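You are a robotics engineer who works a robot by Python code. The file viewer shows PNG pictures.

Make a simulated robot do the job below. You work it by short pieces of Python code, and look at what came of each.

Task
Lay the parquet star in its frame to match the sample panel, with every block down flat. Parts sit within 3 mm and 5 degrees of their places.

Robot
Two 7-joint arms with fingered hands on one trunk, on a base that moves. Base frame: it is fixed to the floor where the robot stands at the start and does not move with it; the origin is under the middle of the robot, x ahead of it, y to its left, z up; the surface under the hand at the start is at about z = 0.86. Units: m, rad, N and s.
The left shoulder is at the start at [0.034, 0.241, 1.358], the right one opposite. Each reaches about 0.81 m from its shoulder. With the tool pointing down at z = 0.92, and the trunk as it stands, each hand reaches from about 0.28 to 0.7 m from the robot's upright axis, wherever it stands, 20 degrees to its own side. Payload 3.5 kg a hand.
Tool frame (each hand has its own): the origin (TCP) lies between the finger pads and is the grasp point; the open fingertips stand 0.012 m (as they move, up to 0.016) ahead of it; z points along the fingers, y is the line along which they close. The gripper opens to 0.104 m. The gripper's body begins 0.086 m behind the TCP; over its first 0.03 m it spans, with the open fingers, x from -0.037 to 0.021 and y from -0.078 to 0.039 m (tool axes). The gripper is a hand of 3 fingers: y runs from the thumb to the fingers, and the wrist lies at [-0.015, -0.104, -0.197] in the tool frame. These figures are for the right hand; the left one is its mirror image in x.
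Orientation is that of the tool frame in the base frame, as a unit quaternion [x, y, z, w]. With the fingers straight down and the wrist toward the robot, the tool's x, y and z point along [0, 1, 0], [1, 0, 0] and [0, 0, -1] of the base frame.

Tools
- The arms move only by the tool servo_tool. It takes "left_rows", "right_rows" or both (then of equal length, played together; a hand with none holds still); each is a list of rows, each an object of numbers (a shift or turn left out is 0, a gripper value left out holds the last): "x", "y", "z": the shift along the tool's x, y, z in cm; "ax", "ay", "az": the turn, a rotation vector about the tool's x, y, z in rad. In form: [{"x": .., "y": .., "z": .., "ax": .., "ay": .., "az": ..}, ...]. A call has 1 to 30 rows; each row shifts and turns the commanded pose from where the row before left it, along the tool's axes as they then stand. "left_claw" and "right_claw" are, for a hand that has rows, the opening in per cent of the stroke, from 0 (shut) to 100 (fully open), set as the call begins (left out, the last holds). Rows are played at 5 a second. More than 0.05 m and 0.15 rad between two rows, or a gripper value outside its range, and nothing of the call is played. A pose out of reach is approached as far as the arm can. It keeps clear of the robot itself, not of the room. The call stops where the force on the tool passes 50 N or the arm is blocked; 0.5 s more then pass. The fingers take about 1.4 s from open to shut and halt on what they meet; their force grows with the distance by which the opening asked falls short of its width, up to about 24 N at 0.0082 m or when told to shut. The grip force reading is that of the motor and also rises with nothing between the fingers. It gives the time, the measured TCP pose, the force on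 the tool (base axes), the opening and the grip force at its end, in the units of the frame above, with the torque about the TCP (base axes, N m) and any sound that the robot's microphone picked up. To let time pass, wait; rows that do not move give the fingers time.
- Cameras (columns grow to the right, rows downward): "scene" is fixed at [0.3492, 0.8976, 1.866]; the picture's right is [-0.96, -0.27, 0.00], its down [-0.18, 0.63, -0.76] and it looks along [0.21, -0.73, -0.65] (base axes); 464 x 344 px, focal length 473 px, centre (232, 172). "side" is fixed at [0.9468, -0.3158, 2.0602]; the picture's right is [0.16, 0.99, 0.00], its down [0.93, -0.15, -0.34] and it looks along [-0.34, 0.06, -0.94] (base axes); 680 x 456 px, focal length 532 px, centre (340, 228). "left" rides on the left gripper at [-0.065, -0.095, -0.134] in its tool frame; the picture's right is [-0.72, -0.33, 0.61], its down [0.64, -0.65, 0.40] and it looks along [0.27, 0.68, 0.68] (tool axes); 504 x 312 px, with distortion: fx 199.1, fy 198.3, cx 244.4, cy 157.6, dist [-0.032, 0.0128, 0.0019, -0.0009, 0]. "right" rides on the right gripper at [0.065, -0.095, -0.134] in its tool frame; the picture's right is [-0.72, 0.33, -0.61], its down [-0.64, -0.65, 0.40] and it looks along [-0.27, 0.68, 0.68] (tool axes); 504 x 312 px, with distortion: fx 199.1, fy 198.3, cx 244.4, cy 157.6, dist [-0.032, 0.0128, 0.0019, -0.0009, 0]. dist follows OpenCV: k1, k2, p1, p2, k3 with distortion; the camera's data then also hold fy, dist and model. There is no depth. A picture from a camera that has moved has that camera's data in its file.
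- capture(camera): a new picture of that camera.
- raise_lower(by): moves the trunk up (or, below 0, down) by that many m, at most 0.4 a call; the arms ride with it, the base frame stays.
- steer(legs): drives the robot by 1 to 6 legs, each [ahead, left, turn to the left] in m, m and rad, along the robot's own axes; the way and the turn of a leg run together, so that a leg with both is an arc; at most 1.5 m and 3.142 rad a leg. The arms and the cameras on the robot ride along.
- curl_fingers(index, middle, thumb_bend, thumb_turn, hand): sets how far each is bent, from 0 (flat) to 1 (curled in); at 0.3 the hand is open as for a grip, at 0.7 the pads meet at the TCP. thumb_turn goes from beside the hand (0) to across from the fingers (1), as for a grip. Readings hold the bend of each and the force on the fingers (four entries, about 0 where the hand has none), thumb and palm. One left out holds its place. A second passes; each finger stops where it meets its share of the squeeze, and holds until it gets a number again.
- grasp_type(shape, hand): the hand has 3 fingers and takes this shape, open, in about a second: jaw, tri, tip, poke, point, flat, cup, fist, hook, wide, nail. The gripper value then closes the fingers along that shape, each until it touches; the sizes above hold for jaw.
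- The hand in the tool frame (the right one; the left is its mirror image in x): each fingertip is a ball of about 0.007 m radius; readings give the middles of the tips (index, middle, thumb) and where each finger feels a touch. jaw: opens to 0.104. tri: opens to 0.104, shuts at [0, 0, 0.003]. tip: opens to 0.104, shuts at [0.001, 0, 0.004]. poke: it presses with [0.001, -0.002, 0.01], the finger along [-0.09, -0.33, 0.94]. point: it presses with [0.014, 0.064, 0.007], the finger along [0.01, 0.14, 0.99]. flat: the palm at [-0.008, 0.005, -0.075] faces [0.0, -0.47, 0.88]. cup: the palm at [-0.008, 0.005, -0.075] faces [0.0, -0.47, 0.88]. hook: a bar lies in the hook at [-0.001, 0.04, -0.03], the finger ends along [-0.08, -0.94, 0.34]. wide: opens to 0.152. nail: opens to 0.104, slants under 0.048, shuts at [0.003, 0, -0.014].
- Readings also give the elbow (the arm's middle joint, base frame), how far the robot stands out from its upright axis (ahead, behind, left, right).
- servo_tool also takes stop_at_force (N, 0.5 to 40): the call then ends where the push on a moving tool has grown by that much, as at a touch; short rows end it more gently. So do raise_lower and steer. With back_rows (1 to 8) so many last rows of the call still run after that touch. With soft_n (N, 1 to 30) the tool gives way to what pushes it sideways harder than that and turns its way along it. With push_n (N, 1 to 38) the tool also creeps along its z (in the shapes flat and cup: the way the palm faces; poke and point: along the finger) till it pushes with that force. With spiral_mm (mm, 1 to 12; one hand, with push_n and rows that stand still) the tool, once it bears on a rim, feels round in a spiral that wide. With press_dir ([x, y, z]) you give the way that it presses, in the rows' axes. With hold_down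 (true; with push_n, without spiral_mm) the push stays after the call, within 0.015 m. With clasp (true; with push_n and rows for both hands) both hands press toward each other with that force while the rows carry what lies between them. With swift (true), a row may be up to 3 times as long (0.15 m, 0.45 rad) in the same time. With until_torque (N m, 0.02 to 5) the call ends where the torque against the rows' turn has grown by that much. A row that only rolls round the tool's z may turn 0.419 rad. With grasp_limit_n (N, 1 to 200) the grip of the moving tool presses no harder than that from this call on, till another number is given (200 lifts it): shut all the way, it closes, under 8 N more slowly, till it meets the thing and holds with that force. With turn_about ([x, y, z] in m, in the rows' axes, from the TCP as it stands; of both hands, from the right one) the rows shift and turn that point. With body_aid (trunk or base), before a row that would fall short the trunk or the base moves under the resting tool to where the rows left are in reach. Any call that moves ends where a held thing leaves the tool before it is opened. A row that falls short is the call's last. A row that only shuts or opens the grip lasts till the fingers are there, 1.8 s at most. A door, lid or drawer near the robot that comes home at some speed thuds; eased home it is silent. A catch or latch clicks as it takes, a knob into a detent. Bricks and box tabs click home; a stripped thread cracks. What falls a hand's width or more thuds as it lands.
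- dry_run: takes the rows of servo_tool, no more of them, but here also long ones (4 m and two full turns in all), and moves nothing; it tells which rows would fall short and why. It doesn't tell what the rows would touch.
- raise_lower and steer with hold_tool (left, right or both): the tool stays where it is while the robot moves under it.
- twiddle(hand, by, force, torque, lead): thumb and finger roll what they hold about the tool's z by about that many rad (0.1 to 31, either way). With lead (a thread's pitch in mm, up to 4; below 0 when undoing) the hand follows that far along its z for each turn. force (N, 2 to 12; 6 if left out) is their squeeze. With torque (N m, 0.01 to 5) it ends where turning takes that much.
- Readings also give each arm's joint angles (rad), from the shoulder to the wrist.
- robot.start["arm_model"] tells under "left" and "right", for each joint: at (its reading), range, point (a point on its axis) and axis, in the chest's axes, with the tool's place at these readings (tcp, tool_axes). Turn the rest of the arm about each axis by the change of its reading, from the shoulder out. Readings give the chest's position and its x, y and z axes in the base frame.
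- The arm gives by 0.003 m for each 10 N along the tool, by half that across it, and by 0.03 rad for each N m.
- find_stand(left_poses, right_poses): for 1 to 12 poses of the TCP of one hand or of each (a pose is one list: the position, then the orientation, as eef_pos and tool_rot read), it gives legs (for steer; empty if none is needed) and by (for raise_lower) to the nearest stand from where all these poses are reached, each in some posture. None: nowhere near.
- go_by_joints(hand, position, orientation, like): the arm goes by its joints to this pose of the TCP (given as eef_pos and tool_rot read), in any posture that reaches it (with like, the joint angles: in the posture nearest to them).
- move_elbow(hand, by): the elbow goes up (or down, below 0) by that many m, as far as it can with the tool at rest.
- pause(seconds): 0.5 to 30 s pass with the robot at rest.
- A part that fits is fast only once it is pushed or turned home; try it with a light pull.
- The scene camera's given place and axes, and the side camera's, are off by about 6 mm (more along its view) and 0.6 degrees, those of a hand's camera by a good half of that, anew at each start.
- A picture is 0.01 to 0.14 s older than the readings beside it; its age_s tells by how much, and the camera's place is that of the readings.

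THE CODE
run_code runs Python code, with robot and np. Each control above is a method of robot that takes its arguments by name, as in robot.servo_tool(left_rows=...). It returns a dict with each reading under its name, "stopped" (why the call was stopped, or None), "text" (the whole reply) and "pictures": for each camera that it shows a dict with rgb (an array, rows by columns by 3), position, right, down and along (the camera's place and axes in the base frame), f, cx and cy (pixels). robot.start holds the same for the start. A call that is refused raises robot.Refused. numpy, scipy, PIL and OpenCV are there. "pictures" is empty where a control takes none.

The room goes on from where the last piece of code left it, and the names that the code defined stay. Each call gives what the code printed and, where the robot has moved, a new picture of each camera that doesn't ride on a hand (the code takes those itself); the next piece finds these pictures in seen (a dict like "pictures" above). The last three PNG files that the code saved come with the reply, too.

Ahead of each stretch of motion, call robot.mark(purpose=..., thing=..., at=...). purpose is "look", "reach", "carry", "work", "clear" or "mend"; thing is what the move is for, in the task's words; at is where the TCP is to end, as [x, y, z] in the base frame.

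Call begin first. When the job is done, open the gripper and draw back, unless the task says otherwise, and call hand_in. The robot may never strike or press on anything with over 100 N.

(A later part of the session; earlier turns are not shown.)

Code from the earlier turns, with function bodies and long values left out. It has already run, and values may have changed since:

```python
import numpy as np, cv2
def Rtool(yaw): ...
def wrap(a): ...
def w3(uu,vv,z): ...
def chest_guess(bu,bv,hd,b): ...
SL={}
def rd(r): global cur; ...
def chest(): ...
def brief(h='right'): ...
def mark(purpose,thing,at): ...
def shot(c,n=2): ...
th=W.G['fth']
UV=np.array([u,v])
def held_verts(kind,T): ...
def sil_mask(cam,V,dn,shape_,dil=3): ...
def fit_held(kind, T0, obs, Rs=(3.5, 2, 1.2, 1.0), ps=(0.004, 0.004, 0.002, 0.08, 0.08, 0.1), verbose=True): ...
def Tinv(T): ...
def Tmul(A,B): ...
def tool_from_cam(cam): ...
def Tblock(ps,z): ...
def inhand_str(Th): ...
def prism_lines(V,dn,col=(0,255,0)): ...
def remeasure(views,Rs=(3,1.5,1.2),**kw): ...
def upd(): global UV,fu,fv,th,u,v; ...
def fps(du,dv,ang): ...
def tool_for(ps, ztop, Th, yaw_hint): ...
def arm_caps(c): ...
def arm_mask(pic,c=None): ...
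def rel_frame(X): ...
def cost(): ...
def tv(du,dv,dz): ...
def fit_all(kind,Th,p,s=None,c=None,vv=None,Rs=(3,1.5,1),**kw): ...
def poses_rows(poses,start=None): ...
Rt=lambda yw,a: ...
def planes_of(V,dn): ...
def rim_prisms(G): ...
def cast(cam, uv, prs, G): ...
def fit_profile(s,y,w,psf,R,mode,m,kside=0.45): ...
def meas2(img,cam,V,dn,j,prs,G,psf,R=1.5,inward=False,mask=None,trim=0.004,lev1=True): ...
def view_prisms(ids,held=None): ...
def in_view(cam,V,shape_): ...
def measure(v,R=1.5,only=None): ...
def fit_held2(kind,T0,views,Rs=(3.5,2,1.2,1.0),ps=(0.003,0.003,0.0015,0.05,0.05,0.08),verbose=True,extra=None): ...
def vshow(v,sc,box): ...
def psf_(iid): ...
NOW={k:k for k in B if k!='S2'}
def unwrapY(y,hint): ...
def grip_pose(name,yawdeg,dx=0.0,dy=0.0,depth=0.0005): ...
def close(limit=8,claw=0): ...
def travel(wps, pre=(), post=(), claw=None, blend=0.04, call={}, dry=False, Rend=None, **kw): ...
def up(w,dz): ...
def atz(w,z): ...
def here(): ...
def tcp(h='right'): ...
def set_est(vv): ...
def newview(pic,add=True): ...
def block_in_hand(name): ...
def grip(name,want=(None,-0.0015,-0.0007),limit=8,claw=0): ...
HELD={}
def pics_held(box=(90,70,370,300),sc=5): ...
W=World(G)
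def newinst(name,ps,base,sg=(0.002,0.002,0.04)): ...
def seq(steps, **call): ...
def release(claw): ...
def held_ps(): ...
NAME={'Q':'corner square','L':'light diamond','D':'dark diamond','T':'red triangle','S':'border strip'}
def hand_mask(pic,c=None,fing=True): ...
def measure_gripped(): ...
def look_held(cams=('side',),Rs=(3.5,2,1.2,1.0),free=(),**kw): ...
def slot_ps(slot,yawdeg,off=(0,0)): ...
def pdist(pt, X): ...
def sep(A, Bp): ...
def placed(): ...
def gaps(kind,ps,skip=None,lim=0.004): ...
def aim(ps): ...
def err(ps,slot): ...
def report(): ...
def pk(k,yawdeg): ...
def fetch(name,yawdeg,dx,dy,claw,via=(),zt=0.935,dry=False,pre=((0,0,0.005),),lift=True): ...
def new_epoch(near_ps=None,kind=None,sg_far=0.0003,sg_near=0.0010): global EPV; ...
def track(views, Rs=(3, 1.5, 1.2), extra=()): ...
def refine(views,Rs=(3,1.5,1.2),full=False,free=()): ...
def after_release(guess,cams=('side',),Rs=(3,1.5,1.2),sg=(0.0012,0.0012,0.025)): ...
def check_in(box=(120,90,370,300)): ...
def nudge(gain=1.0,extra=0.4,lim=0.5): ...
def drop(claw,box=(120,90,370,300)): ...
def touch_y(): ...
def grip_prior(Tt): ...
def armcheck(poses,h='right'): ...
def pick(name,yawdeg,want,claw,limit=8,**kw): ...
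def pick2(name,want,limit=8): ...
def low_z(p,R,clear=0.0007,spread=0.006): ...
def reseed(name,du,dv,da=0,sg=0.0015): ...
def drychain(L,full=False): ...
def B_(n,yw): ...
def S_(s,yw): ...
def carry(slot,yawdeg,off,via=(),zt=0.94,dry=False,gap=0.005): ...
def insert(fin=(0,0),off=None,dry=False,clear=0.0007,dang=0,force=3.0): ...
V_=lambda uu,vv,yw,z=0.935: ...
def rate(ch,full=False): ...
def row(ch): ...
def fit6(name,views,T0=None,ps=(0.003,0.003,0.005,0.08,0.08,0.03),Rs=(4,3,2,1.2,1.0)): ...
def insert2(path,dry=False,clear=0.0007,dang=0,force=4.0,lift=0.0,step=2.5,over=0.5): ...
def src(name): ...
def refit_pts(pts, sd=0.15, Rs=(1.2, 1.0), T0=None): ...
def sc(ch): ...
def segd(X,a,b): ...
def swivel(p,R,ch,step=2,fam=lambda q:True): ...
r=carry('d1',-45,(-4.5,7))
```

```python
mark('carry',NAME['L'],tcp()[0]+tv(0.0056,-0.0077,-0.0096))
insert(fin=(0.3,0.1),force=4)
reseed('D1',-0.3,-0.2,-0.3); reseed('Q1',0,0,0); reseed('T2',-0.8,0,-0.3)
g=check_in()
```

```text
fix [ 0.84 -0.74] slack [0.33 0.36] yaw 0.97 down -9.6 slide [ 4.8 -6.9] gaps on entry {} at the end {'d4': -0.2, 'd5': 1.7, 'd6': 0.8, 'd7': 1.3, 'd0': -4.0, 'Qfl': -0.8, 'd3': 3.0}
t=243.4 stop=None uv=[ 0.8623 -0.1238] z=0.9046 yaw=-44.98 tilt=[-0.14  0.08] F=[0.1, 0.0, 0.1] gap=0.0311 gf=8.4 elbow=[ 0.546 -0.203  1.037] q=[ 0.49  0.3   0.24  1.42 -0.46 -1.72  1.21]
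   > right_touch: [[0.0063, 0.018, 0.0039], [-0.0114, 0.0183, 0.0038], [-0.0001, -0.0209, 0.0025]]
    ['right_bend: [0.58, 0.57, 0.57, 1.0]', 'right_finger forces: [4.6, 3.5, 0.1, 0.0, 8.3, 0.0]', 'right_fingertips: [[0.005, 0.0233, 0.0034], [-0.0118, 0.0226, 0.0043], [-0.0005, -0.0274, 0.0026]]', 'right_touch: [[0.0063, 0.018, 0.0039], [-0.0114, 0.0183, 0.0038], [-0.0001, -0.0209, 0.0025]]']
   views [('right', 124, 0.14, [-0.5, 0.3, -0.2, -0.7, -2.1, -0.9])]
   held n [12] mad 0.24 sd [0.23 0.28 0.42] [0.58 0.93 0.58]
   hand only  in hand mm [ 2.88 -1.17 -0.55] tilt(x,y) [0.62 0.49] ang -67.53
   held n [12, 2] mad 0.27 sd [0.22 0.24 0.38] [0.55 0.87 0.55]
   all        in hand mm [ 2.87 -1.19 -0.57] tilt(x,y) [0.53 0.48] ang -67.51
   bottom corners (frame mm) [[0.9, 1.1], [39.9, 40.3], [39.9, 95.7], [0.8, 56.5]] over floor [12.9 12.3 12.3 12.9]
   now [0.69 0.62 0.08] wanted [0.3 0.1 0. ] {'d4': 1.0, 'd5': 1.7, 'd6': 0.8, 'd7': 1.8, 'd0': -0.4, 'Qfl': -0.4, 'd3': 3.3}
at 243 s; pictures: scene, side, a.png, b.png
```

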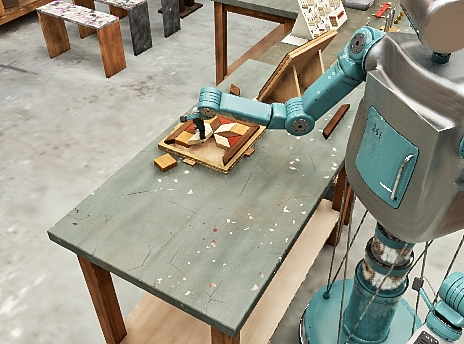

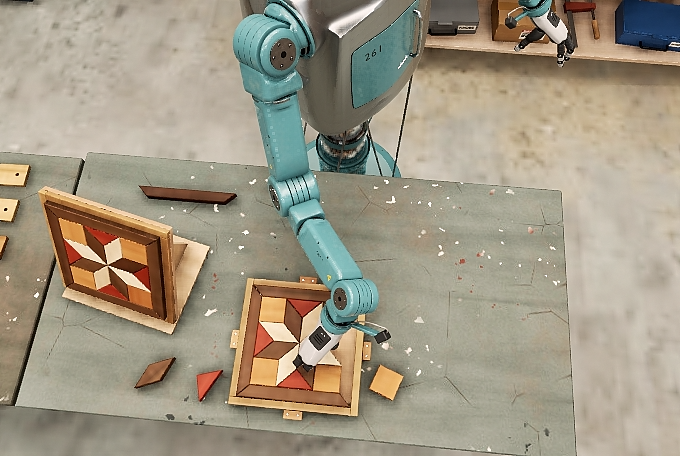

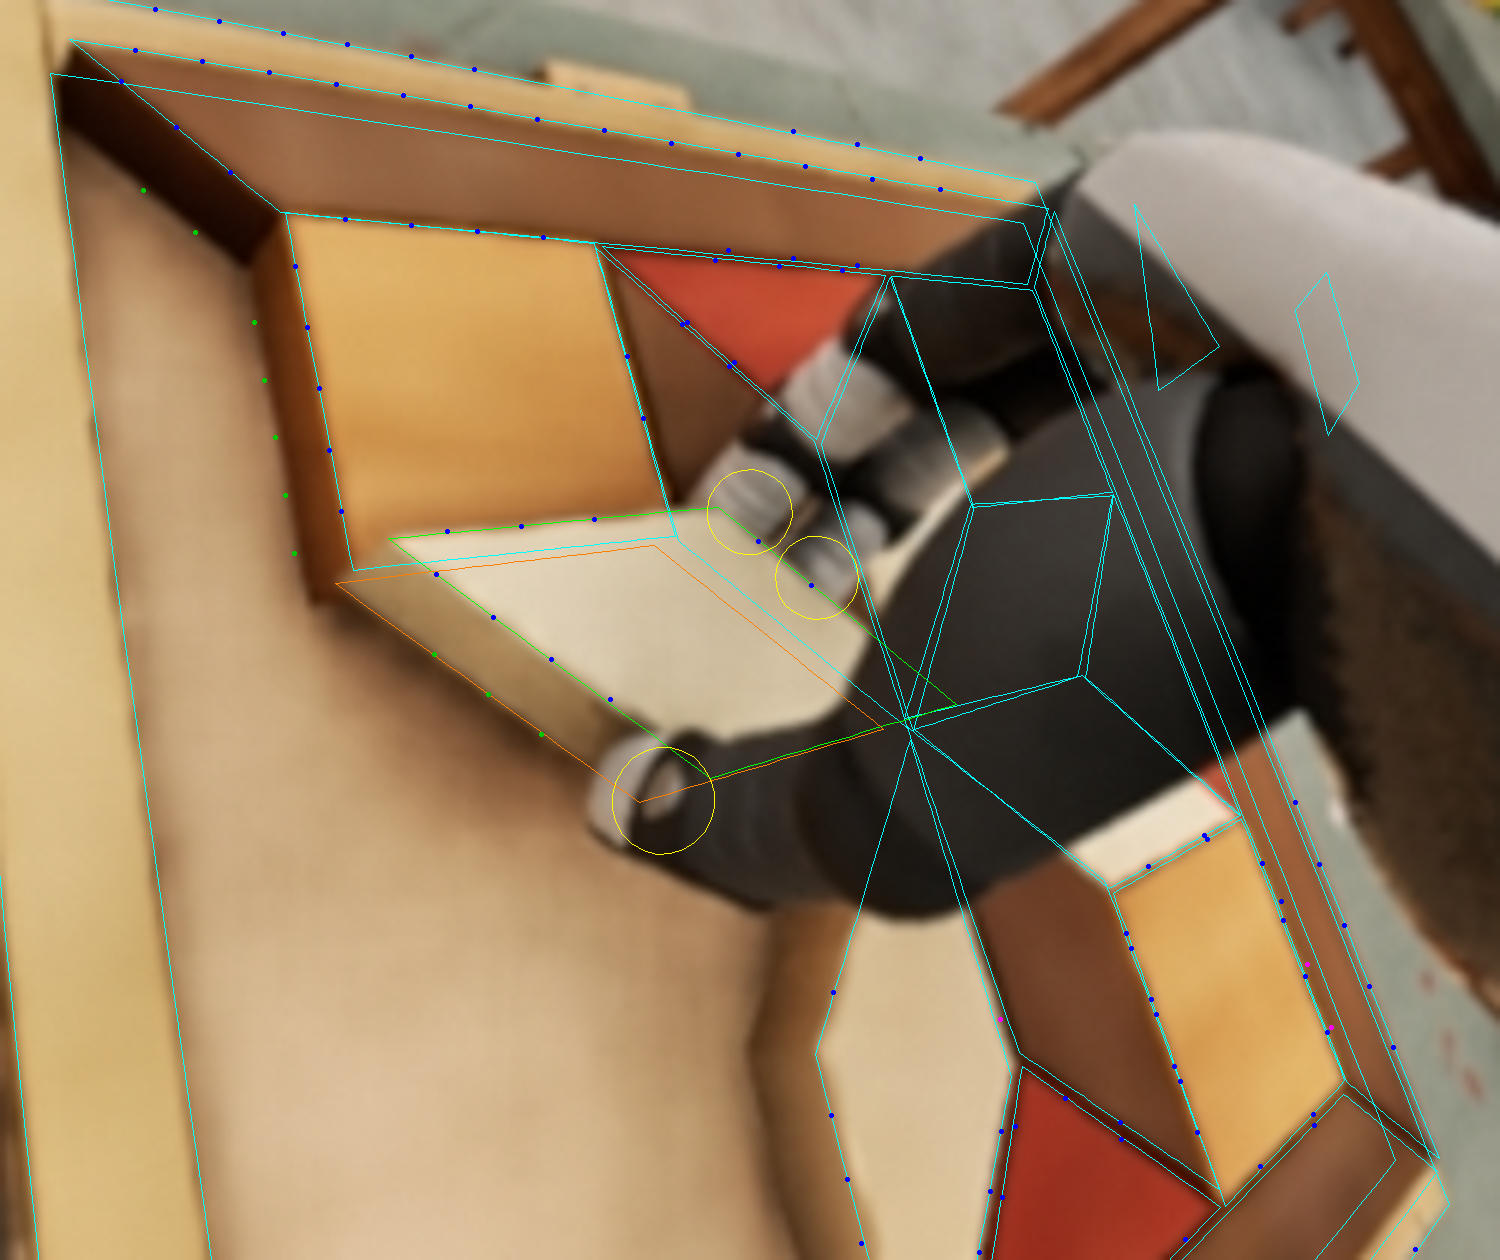

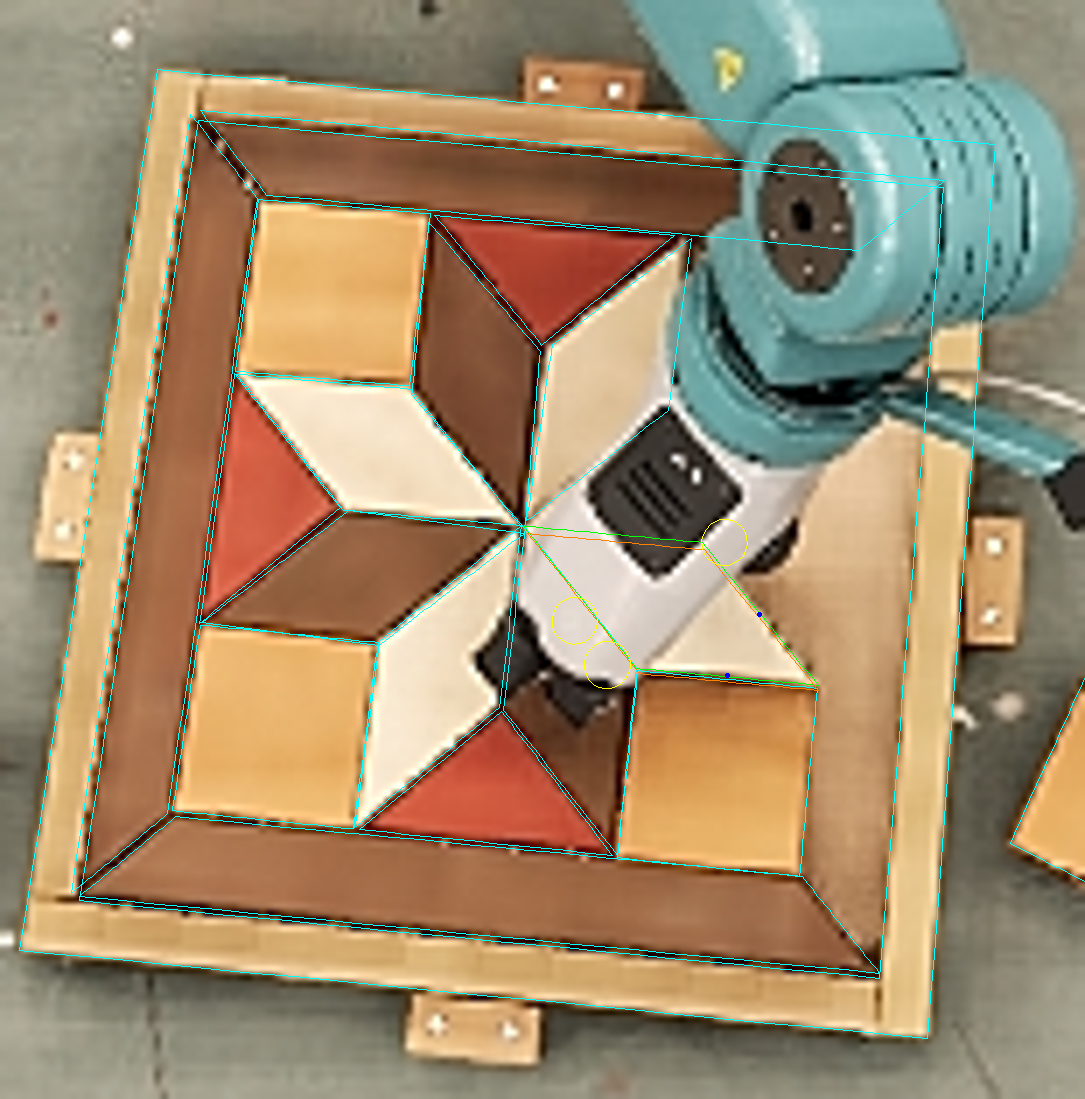

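```python
k=drop(45)
```

```text
t=244.8 stop=None uv=[ 0.8625 -0.1237] z=0.9048 yaw=-44.98 tilt=[-0.14  0.08] F=[0.4, 0.1, -0.6] gap=0.0461 gf=0.1 elbow=[ 0.546 -0.203  1.037] q=[ 0.49  0.3   0.24  1.42 -0.46 -1.72  1.21]
    ['right_bend: [0.51, 0.52, 0.53, 1.0]', 'right_finger forces: [0.0, 0.0, 0.0, 0.0, 0.1, 0.1]', 'right_fingertips: [[0.0054, 0.0315, 0.0043], [-0.0109, 0.0311, 0.0038], [0.0007, -0.0316, 0.0029]]']
   views [('right', 145, 0.16, [-0.7, 0.3, -0.1, -0.6, -1.8, -0.3]), ('side', 164, 0.17, '')]
   laid L1 [-0.91  0.55  0.64] drop shift [-1.6  -0.07  0.56] sd [0.18 0.14 0.21]
   S2 Sr [-0.67 -1.41 -0.04] {'Sn': 3.0, 'Qnr': 0.5, 'd5': 1.6, 'Tr': 1.0, 'd6': 1.9, 'Qfr': 1.3, 'Sf': 2.3}
   S4 Sn [-1.1   1.05 -0.23] {'Sr': 3.0, 'Qnr': 1.1, 'Tn': 0.4, 'd3': 1.1}
   Q2 Qnr [-0.56 -1.26  0.39] {'Sr': 0.5, 'Sn': 1.1, 'd4': -0.1, 'd5': 0.9, 'Tr': 0.9, 'Tn': 1.6}
   D2 d4 [ 0.99 -1.07  1.21] {'Qnr': -0.1, 'd5': -1.0, 'd6': 1.9, 'd7': -0.4, 'd0': -0.3, 'Tn': 1.9, 'd3': 1.0, 'd1': 1.2}
   L4 d5 [-0.36 -0.49  0.38] {'Sr': 1.6, 'Qnr': 0.9, 'd4': -1.0, 'Tr': 0.4, 'd6': 0.2, 'd7': -0.1, 'd0': -1.0, 'd3': 2.2, 'd1': 0.8}
   T3 Tr [-0.92 -0.91  0.3 ] {'Sr': 1.0, 'Qnr': 0.9, 'd5': 0.4, 'd6': -0.1, 'Qfr': 0.6}
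   D3 d6 [-0.29  0.47 -2.45] {'Sr': 1.9, 'd4': 1.9, 'd5': 0.2, 'Tr': -0.1, 'Qfr': -0.8, 'd7': -3.3, 'd0': -2.6, 'd1': 1.6}
   Q3 Qfr [-1.47 -0.62 -0.23] {'Sr': 1.3, 'Tr': 0.6, 'd6': -0.8, 'd7': 0.3, 'Tf': 1.7, 'Sf': 1.6}
   L3 d7 [-1.64 -0.74 -0.13] {'d4': -0.4, 'd5': -0.1, 'd6': -3.3, 'Qfr': 0.3, 'd0': -1.0, 'Tf': 1.2, 'Sf': 2.1, 'd3': 1.5, 'd1': 1.7}
   D1 d0 [-2.59 -1.9   0.26] {'d4': -0.3, 'd5': -1.0, 'd6': -2.6, 'd7': -1.0, 'Qfl': 2.2, 'Tf': 0.4, 'd3': 2.1, 'd1': 0.7}
   Q1 Qfl [ 0.19  0.03 -0.24] {'d0': 2.2, 'Tf': 1.6, 'Sf': -0.1, 'd1': 1.5}
   T2 Tf [-1.15 -0.28 -0.33] {'Qfr': 1.7, 'd7': 1.2, 'd0': 0.4, 'Qfl': 1.6, 'Sf': 1.2}
   S3 Sf [-0.39  0.51  0.03] {'Sr': 2.3, 'Qfr': 1.6, 'd7': 2.1, 'Qfl': -0.1, 'Tf': 1.2}
   T1 Tn [-0.73 -1.04  0.68] {'Sn': 0.4, 'Qnr': 1.6, 'd4': 1.9, 'd3': 1.9}
   L2 d3 [-1.25  1.83 -1.69] {'Sn': 1.1, 'd4': 1.0, 'd5': 2.2, 'd7': 1.5, 'd0': 2.1, 'Tn': 1.9, 'd1': 2.2}
   L1 d1 [-0.91  0.55  0.64] {'d4': 1.2, 'd5': 0.8, 'd6': 1.6, 'd7': 1.7, 'd0': 0.7, 'Qfl': 1.5, 'd3': 2.2}
at 245 s; pictures: scene, side, a.png, b.png
```

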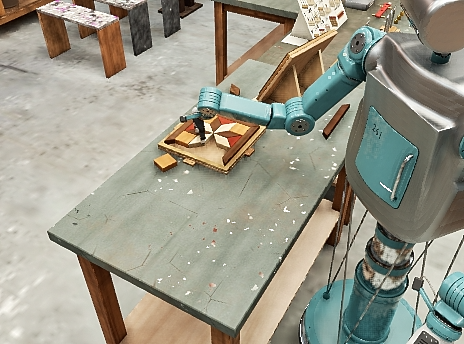

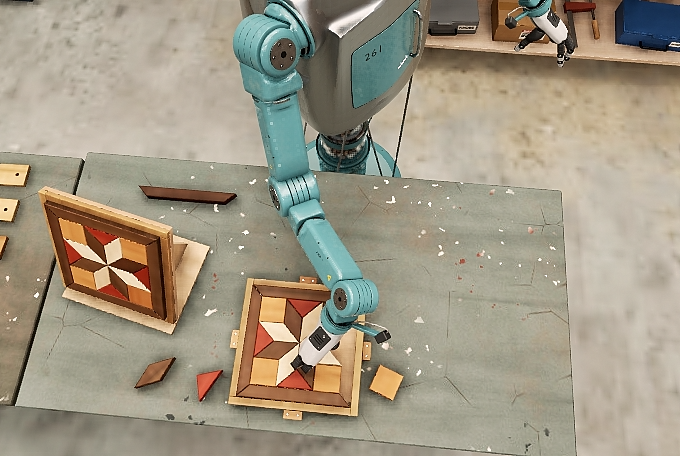

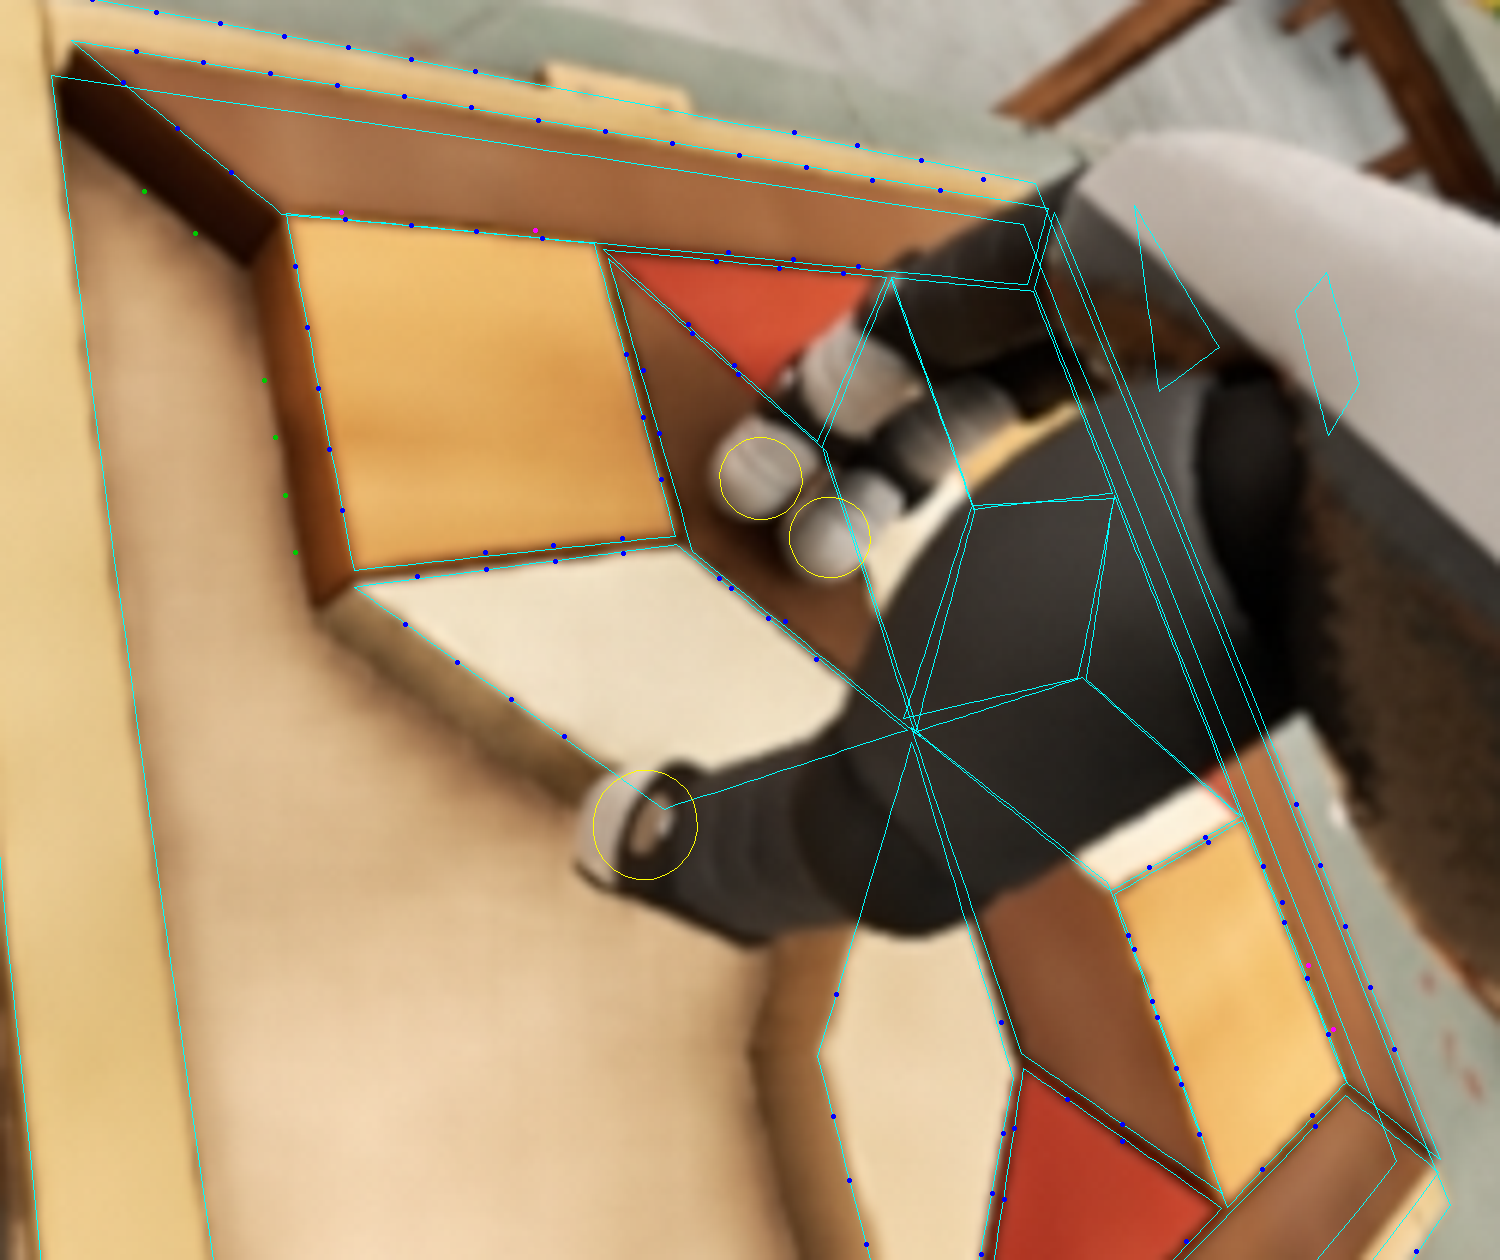

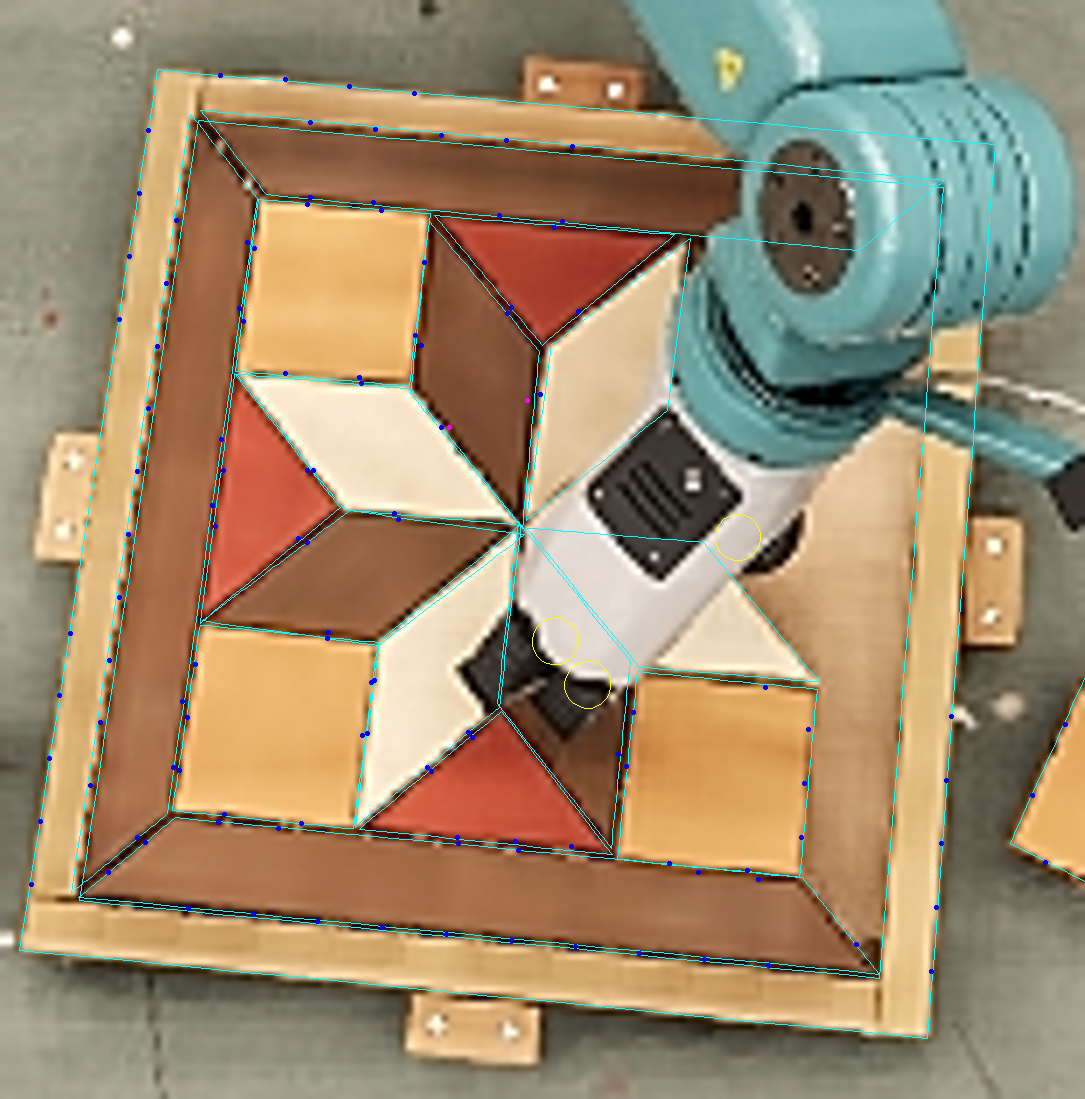

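```python
BS=(0.1699,-0.1366,np.radians(49.94))
fam=lambda q:q[2]>-0.3 and q[1]<1.5 and q[4]<0.5
for (a,c,y,z) in [(0.87,-0.28,-108,0.945)]:
  for b in (-0.07,-0.2,-0.33):
    print(a,c,y,b); swivel(w3(a,c,z),Rtool(th+np.radians(y)),chest_guess(*BS,b),2,fam)
for b in (-0.29,-0.33,-0.37):
    print('D4',b); swivel(w3(0.931,-0.4755,0.88),Rtool(th+np.radians(-113.6)),chest_guess(*BS,b),3,fam)
r=travel([atz(here(),0.945),V_(0.87,-0.28,-108,0.945)],pre=[(0,0,0.005)],dry=True)
print(chest()[0],chest_guess(*BS,-0.07)[0])
```

```text
0.87 -0.28 -108 -0.07
   [ 0.61 -0.17  1.11] mg 0.13 pan 0.185 [0.9, 0.3, 0.9, 1.0, -1.1, -1.9, 1.7]
   [ 0.61 -0.15  1.13] mg 0.25 pan 0.202 [1.0, 0.3, 1.1, 1.0, -1.3, -1.8, 1.6]
   [ 0.61 -0.13  1.15] mg 0.38 pan 0.213 [1.1, 0.2, 1.3, 1.0, -1.6, -1.6, 1.6]
   [ 0.62 -0.11  1.18] mg 0.51 pan 0.221 [1.2, 0.2, 1.5, 1.0, -1.8, -1.5, 1.6]
   [ 0.62 -0.11  1.2 ] mg 0.60 pan 0.225 [1.4, 0.2, 1.7, 1.0, -2.0, -1.4, 1.7]
   [ 0.63 -0.11  1.23] mg 0.58 pan 0.228 [1.5, 0.2, 1.9, 1.0, -2.3, -1.3, 1.7]
   [ 0.64 -0.11  1.26] mg 0.32 pan 0.227 [1.6, 0.3, 2.1, 1.0, -2.5, -1.2, 1.8]
0.87 -0.28 -108 -0.2
   [ 0.63 -0.1   1.05] mg 0.16 pan 0.225 [1.2, 0.2, 1.1, 1.3, -1.6, -1.8, 1.3]
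   [ 0.63 -0.08  1.08] mg 0.32 pan 0.232 [1.4, 0.2, 1.2, 1.3, -1.8, -1.7, 1.3]
   [ 0.63 -0.07  1.12] mg 0.46 pan 0.236 [1.5, 0.1, 1.4, 1.3, -2.0, -1.5, 1.4]
   [ 0.63 -0.07  1.16] mg 0.53 pan 0.237 [1.7, 0.1, 1.6, 1.3, -2.2, -1.4, 1.5]
   [ 0.63 -0.07  1.2 ] mg 0.39 pan 0.237 [1.8, 0.2, 1.8, 1.3, -2.5, -1.3, 1.6]
   [ 0.64 -0.09  1.23] mg 0.13 pan 0.233 [2.0, 0.2, 2.0, 1.3, -2.7, -1.2, 1.7]
0.87 -0.28 -108 -0.33
   [ 0.7  -0.05  0.98] mg 0.12 pan 0.241 [1.6, 0.3, 0.9, 1.5, -1.9, -1.9, 0.9]
   [ 0.69 -0.03  1.02] mg 0.30 pan 0.243 [1.8, 0.2, 1.1, 1.5, -2.0, -1.7, 0.9]
   [ 0.68 -0.01  1.06] mg 0.45 pan 0.243 [2.0, 0.1, 1.3, 1.5, -2.2, -1.6, 1.0]
   [ 0.66 -0.01  1.1 ] mg 0.46 pan 0.243 [2.1, 0.1, 1.4, 1.5, -2.4, -1.4, 1.2]
   [ 0.65 -0.02  1.15] mg 0.24 pan 0.243 [2.3, 0.1, 1.6, 1.5, -2.6, -1.3, 1.3]
D4 -0.29
   [ 0.71 -0.28  1.  ] mg 0.12 pan 0.069 [1.2, 1.0, 0.8, 0.7, -1.0, -1.9, 1.3]
   [ 0.72 -0.25  1.01] mg 0.25 pan 0.085 [1.4, 0.9, 1.0, 0.7, -1.3, -1.8, 1.3]
   [ 0.72 -0.23  1.03] mg 0.40 pan 0.097 [1.6, 0.8, 1.2, 0.7, -1.7, -1.6, 1.3]
   [ 0.72 -0.22  1.06] mg 0.54 pan 0.104 [1.8, 0.8, 1.5, 0.7, -2.1, -1.5, 1.3]
   [ 0.72 -0.22  1.09] mg 0.40 pan 0.105 [2.0, 0.8, 1.7, 0.7, -2.5, -1.4, 1.4]
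D4 -0.33
   [ 0.73 -0.26  0.97] mg 0.10 pan 0.080 [1.3, 1.0, 0.8, 0.8, -1.1, -1.9, 1.2]
   [ 0.73 -0.23  0.99] mg 0.25 pan 0.096 [1.5, 0.9, 1.0, 0.8, -1.5, -1.8, 1.2]
   [ 0.74 -0.21  1.01] mg 0.41 pan 0.107 [1.8, 0.8, 1.2, 0.8, -1.8, -1.6, 1.2]
   [ 0.74 -0.2   1.05] mg 0.55 pan 0.113 [2.0, 0.8, 1.4, 0.8, -2.2, -1.5, 1.2]
   [ 0.73 -0.21  1.08] mg 0.30 pan 0.114 [2.2, 0.8, 1.6, 0.8, -2.6, -1.3, 1.3]
D4 -0.37
   [ 0.74 -0.25  0.95] mg 0.09 pan 0.088 [1.5, 1.0, 0.8, 0.8, -1.2, -1.9, 1.1]
   [ 0.75 -0.22  0.97] mg 0.25 pan 0.103 [1.7, 0.9, 1.0, 0.8, -1.6, -1.8, 1.1]
   [ 0.75 -0.2   1.  ] mg 0.41 pan 0.113 [2.0, 0.9, 1.1, 0.8, -1.9, -1.6, 1.1]
   [ 0.75 -0.2   1.04] mg 0.55 pan 0.117 [2.2, 0.8, 1.4, 0.8, -2.3, -1.5, 1.2]
   [ 0.74 -0.2   1.07] mg 0.21 pan 0.117 [2.4, 0.8, 1.6, 0.8, -2.7, -1.4, 1.3]
NOT MOVED: 12 every row is in reach elbow min z 1.039 panel 0.110 ik err 0.0000 elbow end [ 0.61 -0.18  1.1 ]
[ 0.1503 -0.1567  1.29  ] [ 0.1444 -0.1648  1.289 ]
at 245 s; pictures: scene, side
```

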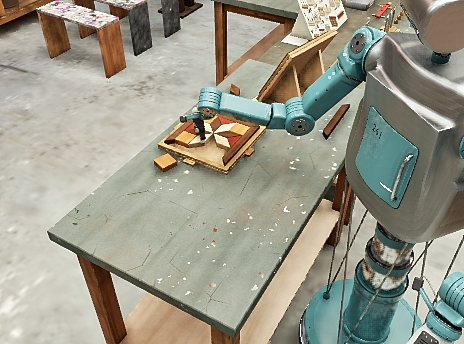

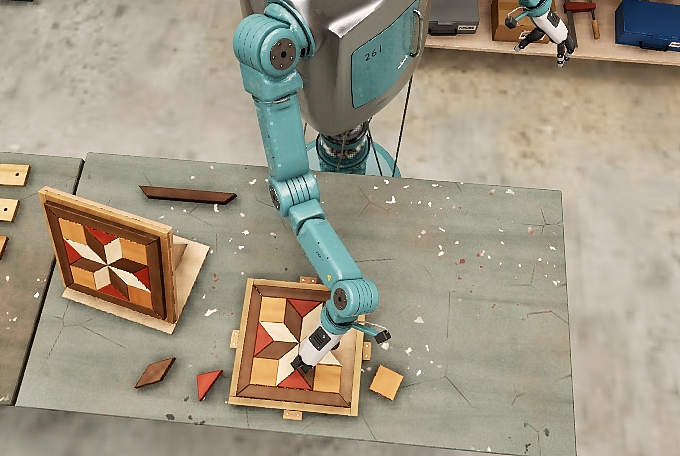

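```python
mark('reach',NAME['D'],w3(0.931,-0.4755,0.88))
r=travel([atz(here(),0.945),V_(0.875,-0.29,-109,0.945)],pre=[(0,0,0.005)],claw=53)
if r is not None:
    r=rd(robot.raise_lower(by=-0.22,hold_tool='right')); brief(); print(r['stopped'],cur['trunk travel left (down, up)'],cur['left_eef_pos'],cur['chest position'],cur['stands out'])
```

```text
t=247.6 stop=None uv=[ 0.8747 -0.2903] z=0.9460 yaw=-109.07 tilt=[0.14 0.08] F=[-0.6, 0.3, -0.4] gap=0.0547 gf=0.1 elbow=[ 0.618 -0.176  1.113] q=[ 0.88  0.38  0.88  1.   -1.08 -1.89  1.64]
   rows 12 miss mm [-0.37 -0.23  1.  ] yaw deg -0.07
t=251.5 stop=None uv=[ 0.8742 -0.2902] z=0.9463 yaw=-109.07 tilt=[0.03 0.11] F=[0.0, 0.3, 0.0] gap=0.0547 gf=0.1 elbow=[ 0.693 -0.092  0.973] q=[ 1.42  0.39  0.86  1.43 -1.61 -2.01  0.95]
None [-0.164, 0.59] [0.1375, 0.3503, 0.6886] [0.2058, -0.1172, 1.0699] [0.477, 0.24, 0.468, 0.682]
at 252 s; pictures: scene, side
```

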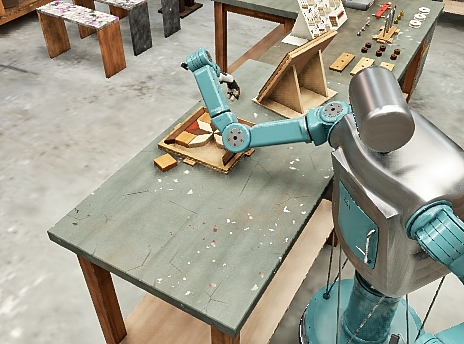

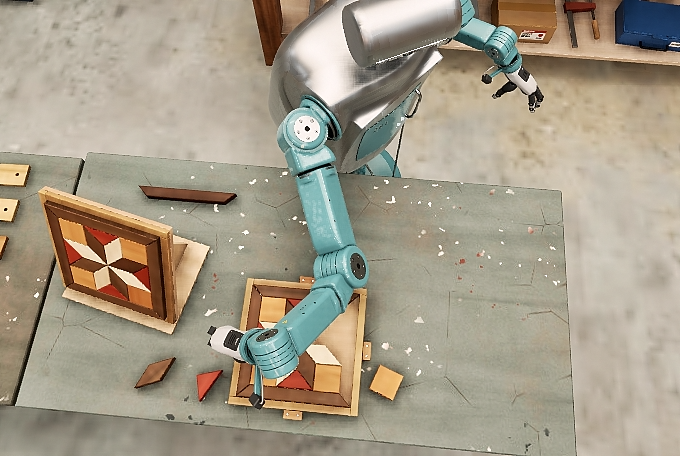

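```python
vv=newview(shot('right')); refine([vv,newview(shot('side'))],free=[NOW['D4'],NOW['T4']],full=False); vshow(vv,3,(0,0,504,312)).save('a.png')
for n in ('D4','T4'):
    o=W.I[NOW[n]]; print(n,(UV@o['ps'][:2]).round(4),np.degrees(o['ps'][2]-th).round(1))
fetch('D4',-113.6,0.0055,0.001,53,dry=True,pre=(),lift=False,zt=0.935)
for n,y,z in [('D4',-113.6,0.935),('D4',-113.6,0.88),('d2',-135,0.905)]:
    _,a,c,_=(S_(n,y) if n in SL else B_(n,y)); print(n,y,z); swivel(w3(a,c,z),Rtool(th+np.radians(y)),chest(),2,fam)
```

```text
views [('right', 144, 0.19, [0.1, 0.6, -0.8, 0.7, -1.6, 1.4]), ('side', 112, 0.12, '')]
D4 [ 0.931  -0.4754] 133.6
T4 [ 0.939  -0.3633] -118.5
NOT MOVED: 9 every row is in reach elbow min z 0.983 panel 0.053 ik err 0.0001 elbow end [ 0.72 -0.25  1.02]
D4 -113.6 0.935
   [ 0.72 -0.27  1.03] mg 0.10 pan 0.079 [1.4, 1.0, 0.7, 0.7, -1.1, -1.9, 1.2]
   [ 0.72 -0.25  1.04] mg 0.19 pan 0.090 [1.6, 1.0, 0.9, 0.7, -1.3, -1.8, 1.2]
   [ 0.73 -0.24  1.05] mg 0.28 pan 0.099 [1.7, 0.9, 1.0, 0.7, -1.6, -1.7, 1.2]
   [ 0.73 -0.23  1.07] mg 0.37 pan 0.107 [1.8, 0.9, 1.2, 0.7, -1.8, -1.6, 1.2]
   [ 0.73 -0.22  1.09] mg 0.46 pan 0.111 [1.9, 0.9, 1.3, 0.7, -2.1, -1.5, 1.3]
   [ 0.73 -0.22  1.11] mg 0.53 pan 0.113 [2.1, 0.8, 1.5, 0.7, -2.3, -1.5, 1.3]
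   [ 0.72 -0.23  1.13] mg 0.28 pan 0.112 [2.2, 0.8, 1.6, 0.7, -2.6, -1.4, 1.4]
D4 -113.6 0.88
   [ 0.71 -0.27  0.99] mg 0.12 pan 0.071 [1.2, 1.0, 0.8, 0.8, -0.9, -1.9, 1.3]
   [ 0.72 -0.26  1.  ] mg 0.20 pan 0.082 [1.3, 0.9, 1.0, 0.8, -1.2, -1.8, 1.3]
   [ 0.72 -0.24  1.01] mg 0.30 pan 0.092 [1.4, 0.9, 1.1, 0.8, -1.4, -1.7, 1.2]
   [ 0.73 -0.23  1.03] mg 0.40 pan 0.100 [1.6, 0.9, 1.2, 0.8, -1.7, -1.6, 1.2]
   [ 0.73 -0.22  1.05] mg 0.50 pan 0.106 [1.7, 0.8, 1.4, 0.8, -1.9, -1.5, 1.3]
   [ 0.73 -0.21  1.07] mg 0.59 pan 0.109 [1.8, 0.8, 1.5, 0.8, -2.2, -1.4, 1.3]
   [ 0.73 -0.22  1.09] mg 0.44 pan 0.110 [2.0, 0.8, 1.7, 0.8, -2.4, -1.3, 1.4]
   [ 0.72 -0.22  1.11] mg 0.17 pan 0.108 [2.1, 0.8, 1.8, 0.8, -2.7, -1.3, 1.5]
d2 -135 0.905
   [0.62 0.03 1.07] mg 0.08 pan 0.270 [1.8, -0.1, 1.4, 1.3, -2.2, -1.9, 1.8]
   [0.61 0.03 1.11] mg 0.21 pan 0.270 [2.0, -0.1, 1.7, 1.3, -2.3, -1.8, 2.0]
   [0.62 0.02 1.15] mg 0.32 pan 0.269 [2.1, -0.1, 1.9, 1.3, -2.5, -1.7, 2.1]
   [ 0.62 -0.    1.18] mg 0.16 pan 0.267 [2.3, -0.0, 2.1, 1.3, -2.7, -1.6, 2.2]
at 252 s; pictures: scene, side, a.png
```

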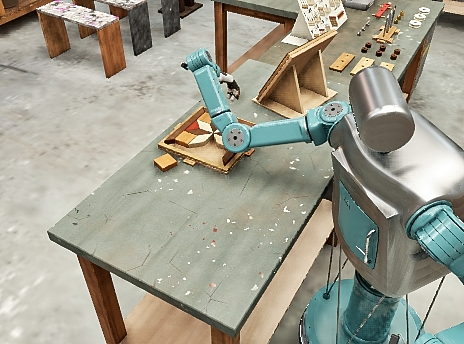

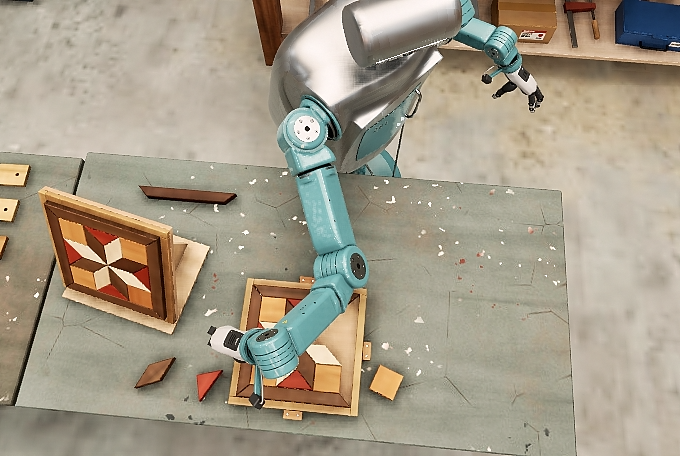

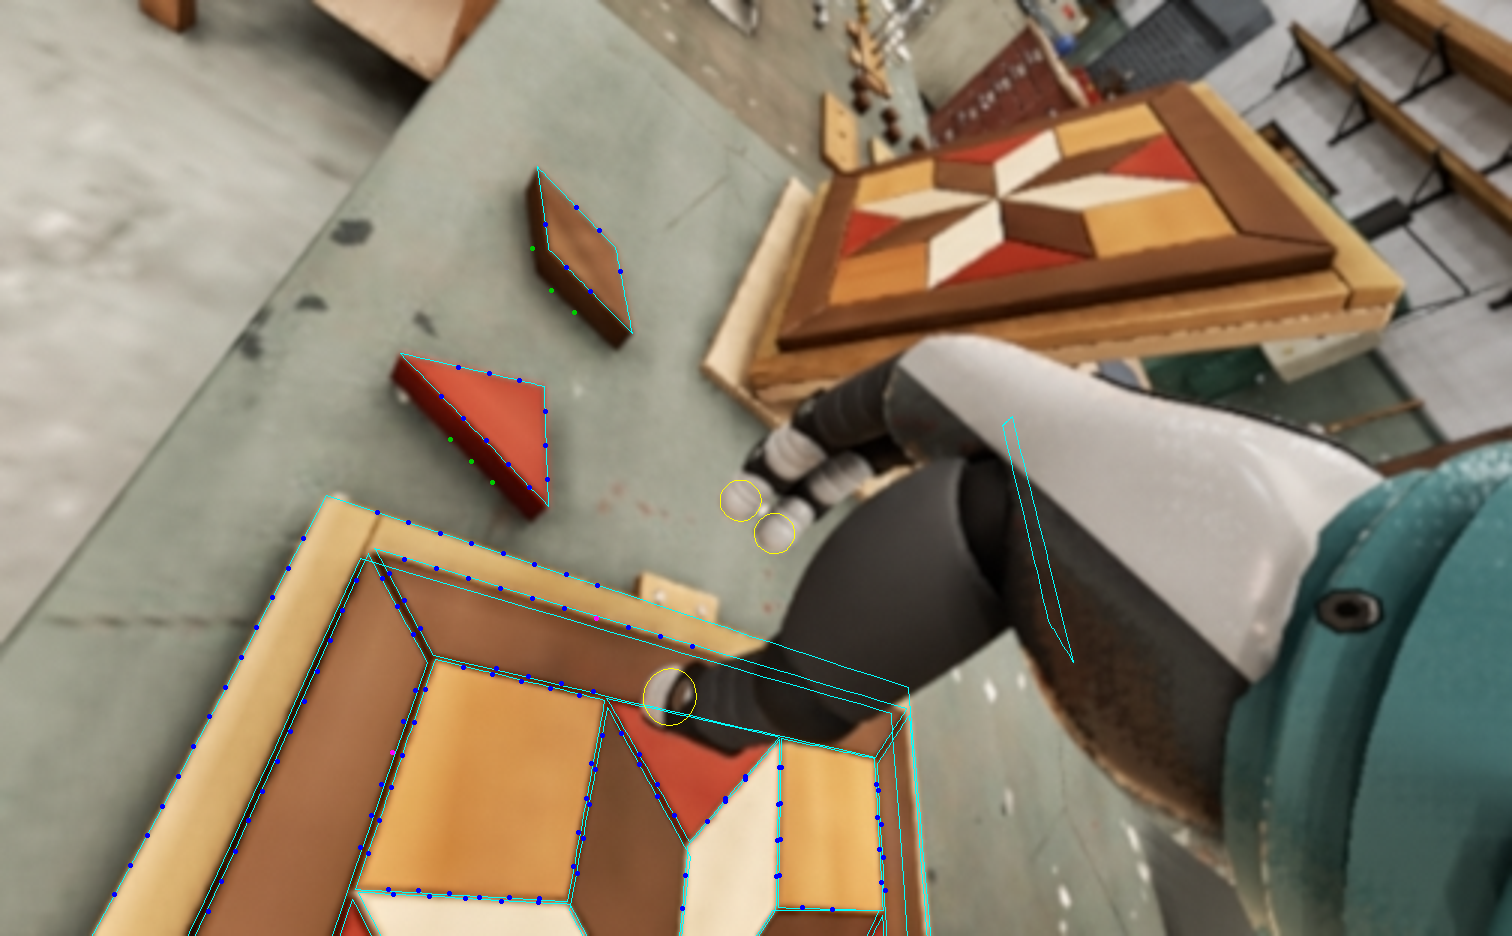

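```python
r=rd(robot.move_elbow(hand='right',by=0.09)); brief()
r=fetch('D4',-113.9,0.0055,0.001,53,pre=(),lift=False,zt=0.935)
if r is not None or True: vshow(HELD['views'][0],5,(130,90,350,300)).save('a.png')
```

```text
t=252.8 stop=None uv=[ 0.8735 -0.2895] z=0.9470 yaw=-109.07 tilt=[0.03 0.11] F=[0.7, 0.6, 0.4] gap=0.0547 gf=0.1 elbow=[ 0.676 -0.029  1.065] q=[ 1.81  0.19  1.28  1.44 -2.09 -1.58  1.08]
t=254.8 stop=None uv=[ 0.9377 -0.4801] z=0.8805 yaw=-113.53 tilt=[-0.36  0.  ] F=[0.5, -0.4, -0.1] gap=0.0547 gf=0.1 elbow=[ 0.726 -0.232  1.057] q=[ 1.75  0.88  1.42  0.66 -2.   -1.5   1.33]
   rows 9 miss mm [ 1.65 -2.08  0.23] yaw deg 0.4
   views [('right', 10, 0.11, [0.4, -0.0, 0.0, -0.0, 0.6, 0.2]), ('side', 140, 0.13, '')]
    in hand mm [-7.14 -1.83  0.36] tilt(x,y) [0.19 0.27] ang -112.19 z by readings 0.10
at 255 s; pictures: scene, side, a.png
```

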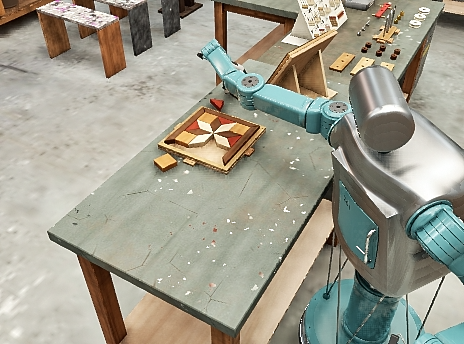

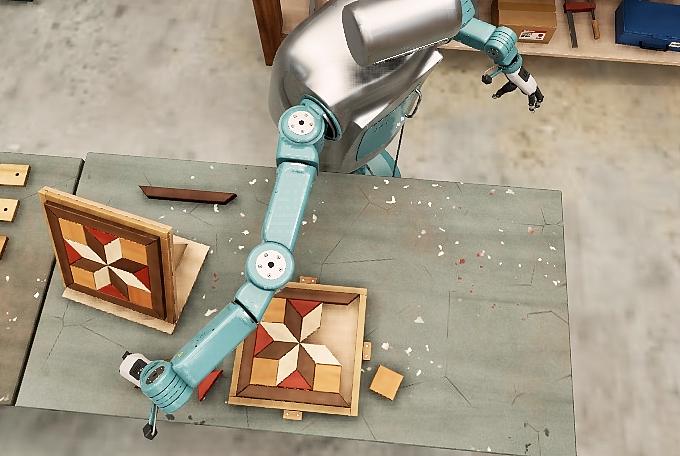

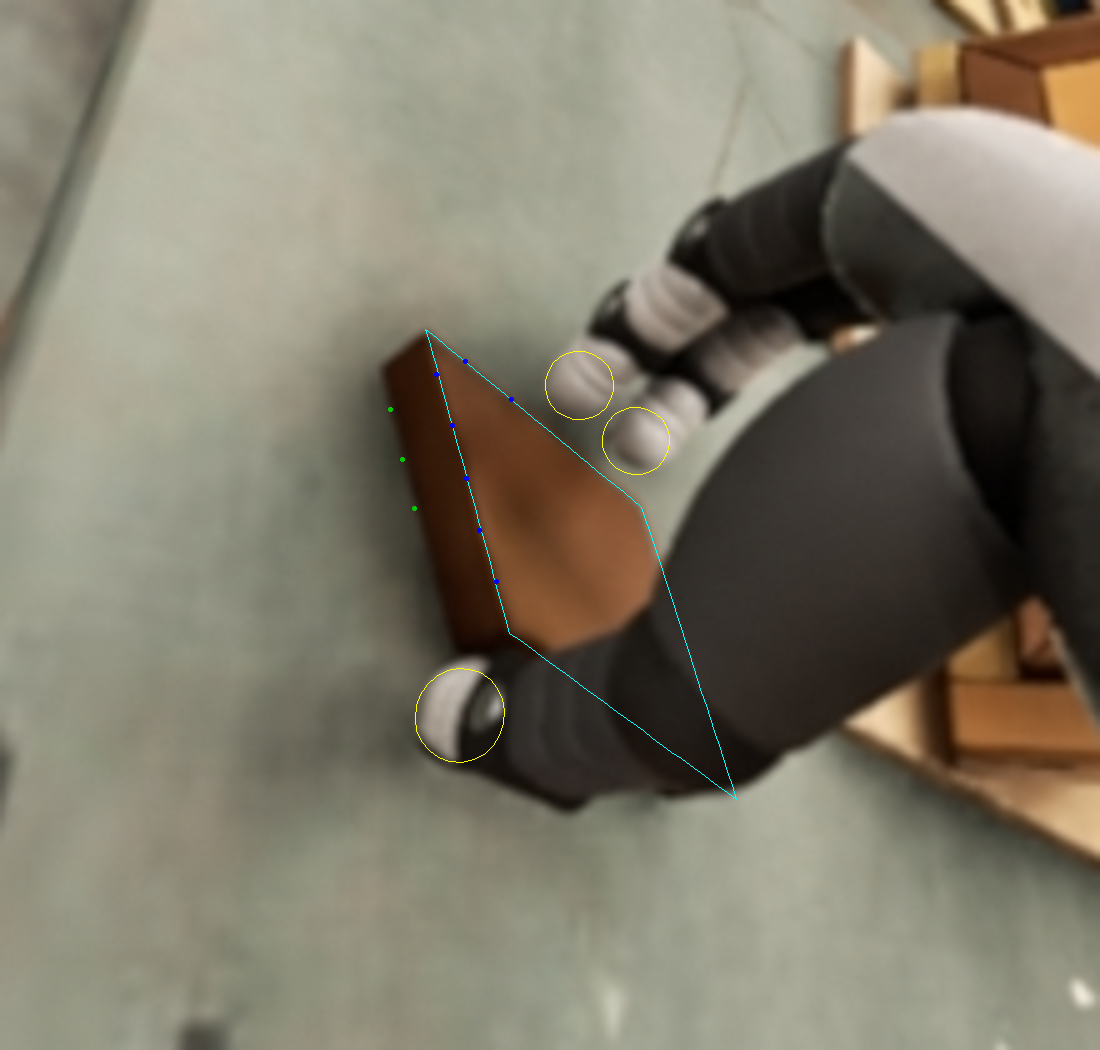

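```python
grip('D4',want=(-0.0051,-0.001,None),limit=8); measure_gripped(); pics_held((130,90,350,300),5)
```

```text
before in hand mm [-7.14 -1.83  0.36] tilt(x,y) [0.19 0.27] ang -112.19 fix [-2.  -0.8  0. ]
t=256.7 stop=None uv=[ 0.9355 -0.4782] z=0.8798 yaw=-113.53 tilt=[-0.36  0.  ] F=[-0.5, -0.7, 0.4] gap=0.0376 gf=8.1 elbow=[ 0.723 -0.228  1.06 ] q=[ 1.75  0.87  1.42  0.68 -2.   -1.49  1.32]
   > right_touch: [[0.0067, 0.0192, 0.0035], [-0.0111, 0.0187, 0.0044], [-0.0004, -0.0207, 0.0025]]
    ['right_bend: [0.57, 0.57, 0.55, 1.0]', 'right_finger forces: [2.7, 1.7, 0.1, 0.0, 4.6, 0.0]', 'right_fingertips: [[0.0064, 0.0243, 0.0038], [-0.011, 0.0253, 0.0033], [-0.0004, -0.0257, 0.0028]]', 'right_touch: [[0.0067, 0.0192, 0.0035], [-0.0111, 0.0187, 0.0044], [-0.0004, -0.0207, 0.0025]]']
   views [('right', 11, 0.12, [0.1, -0.1, -0.1, 0.1, -0.0, 0.0]), ('side', 140, 0.14, '')]
   gripped in hand mm [-5.33 -0.93  0.03] tilt(x,y) [0.21 0.22] ang -112.42
at 257 s; pictures: scene, side, a.png, b.png
```

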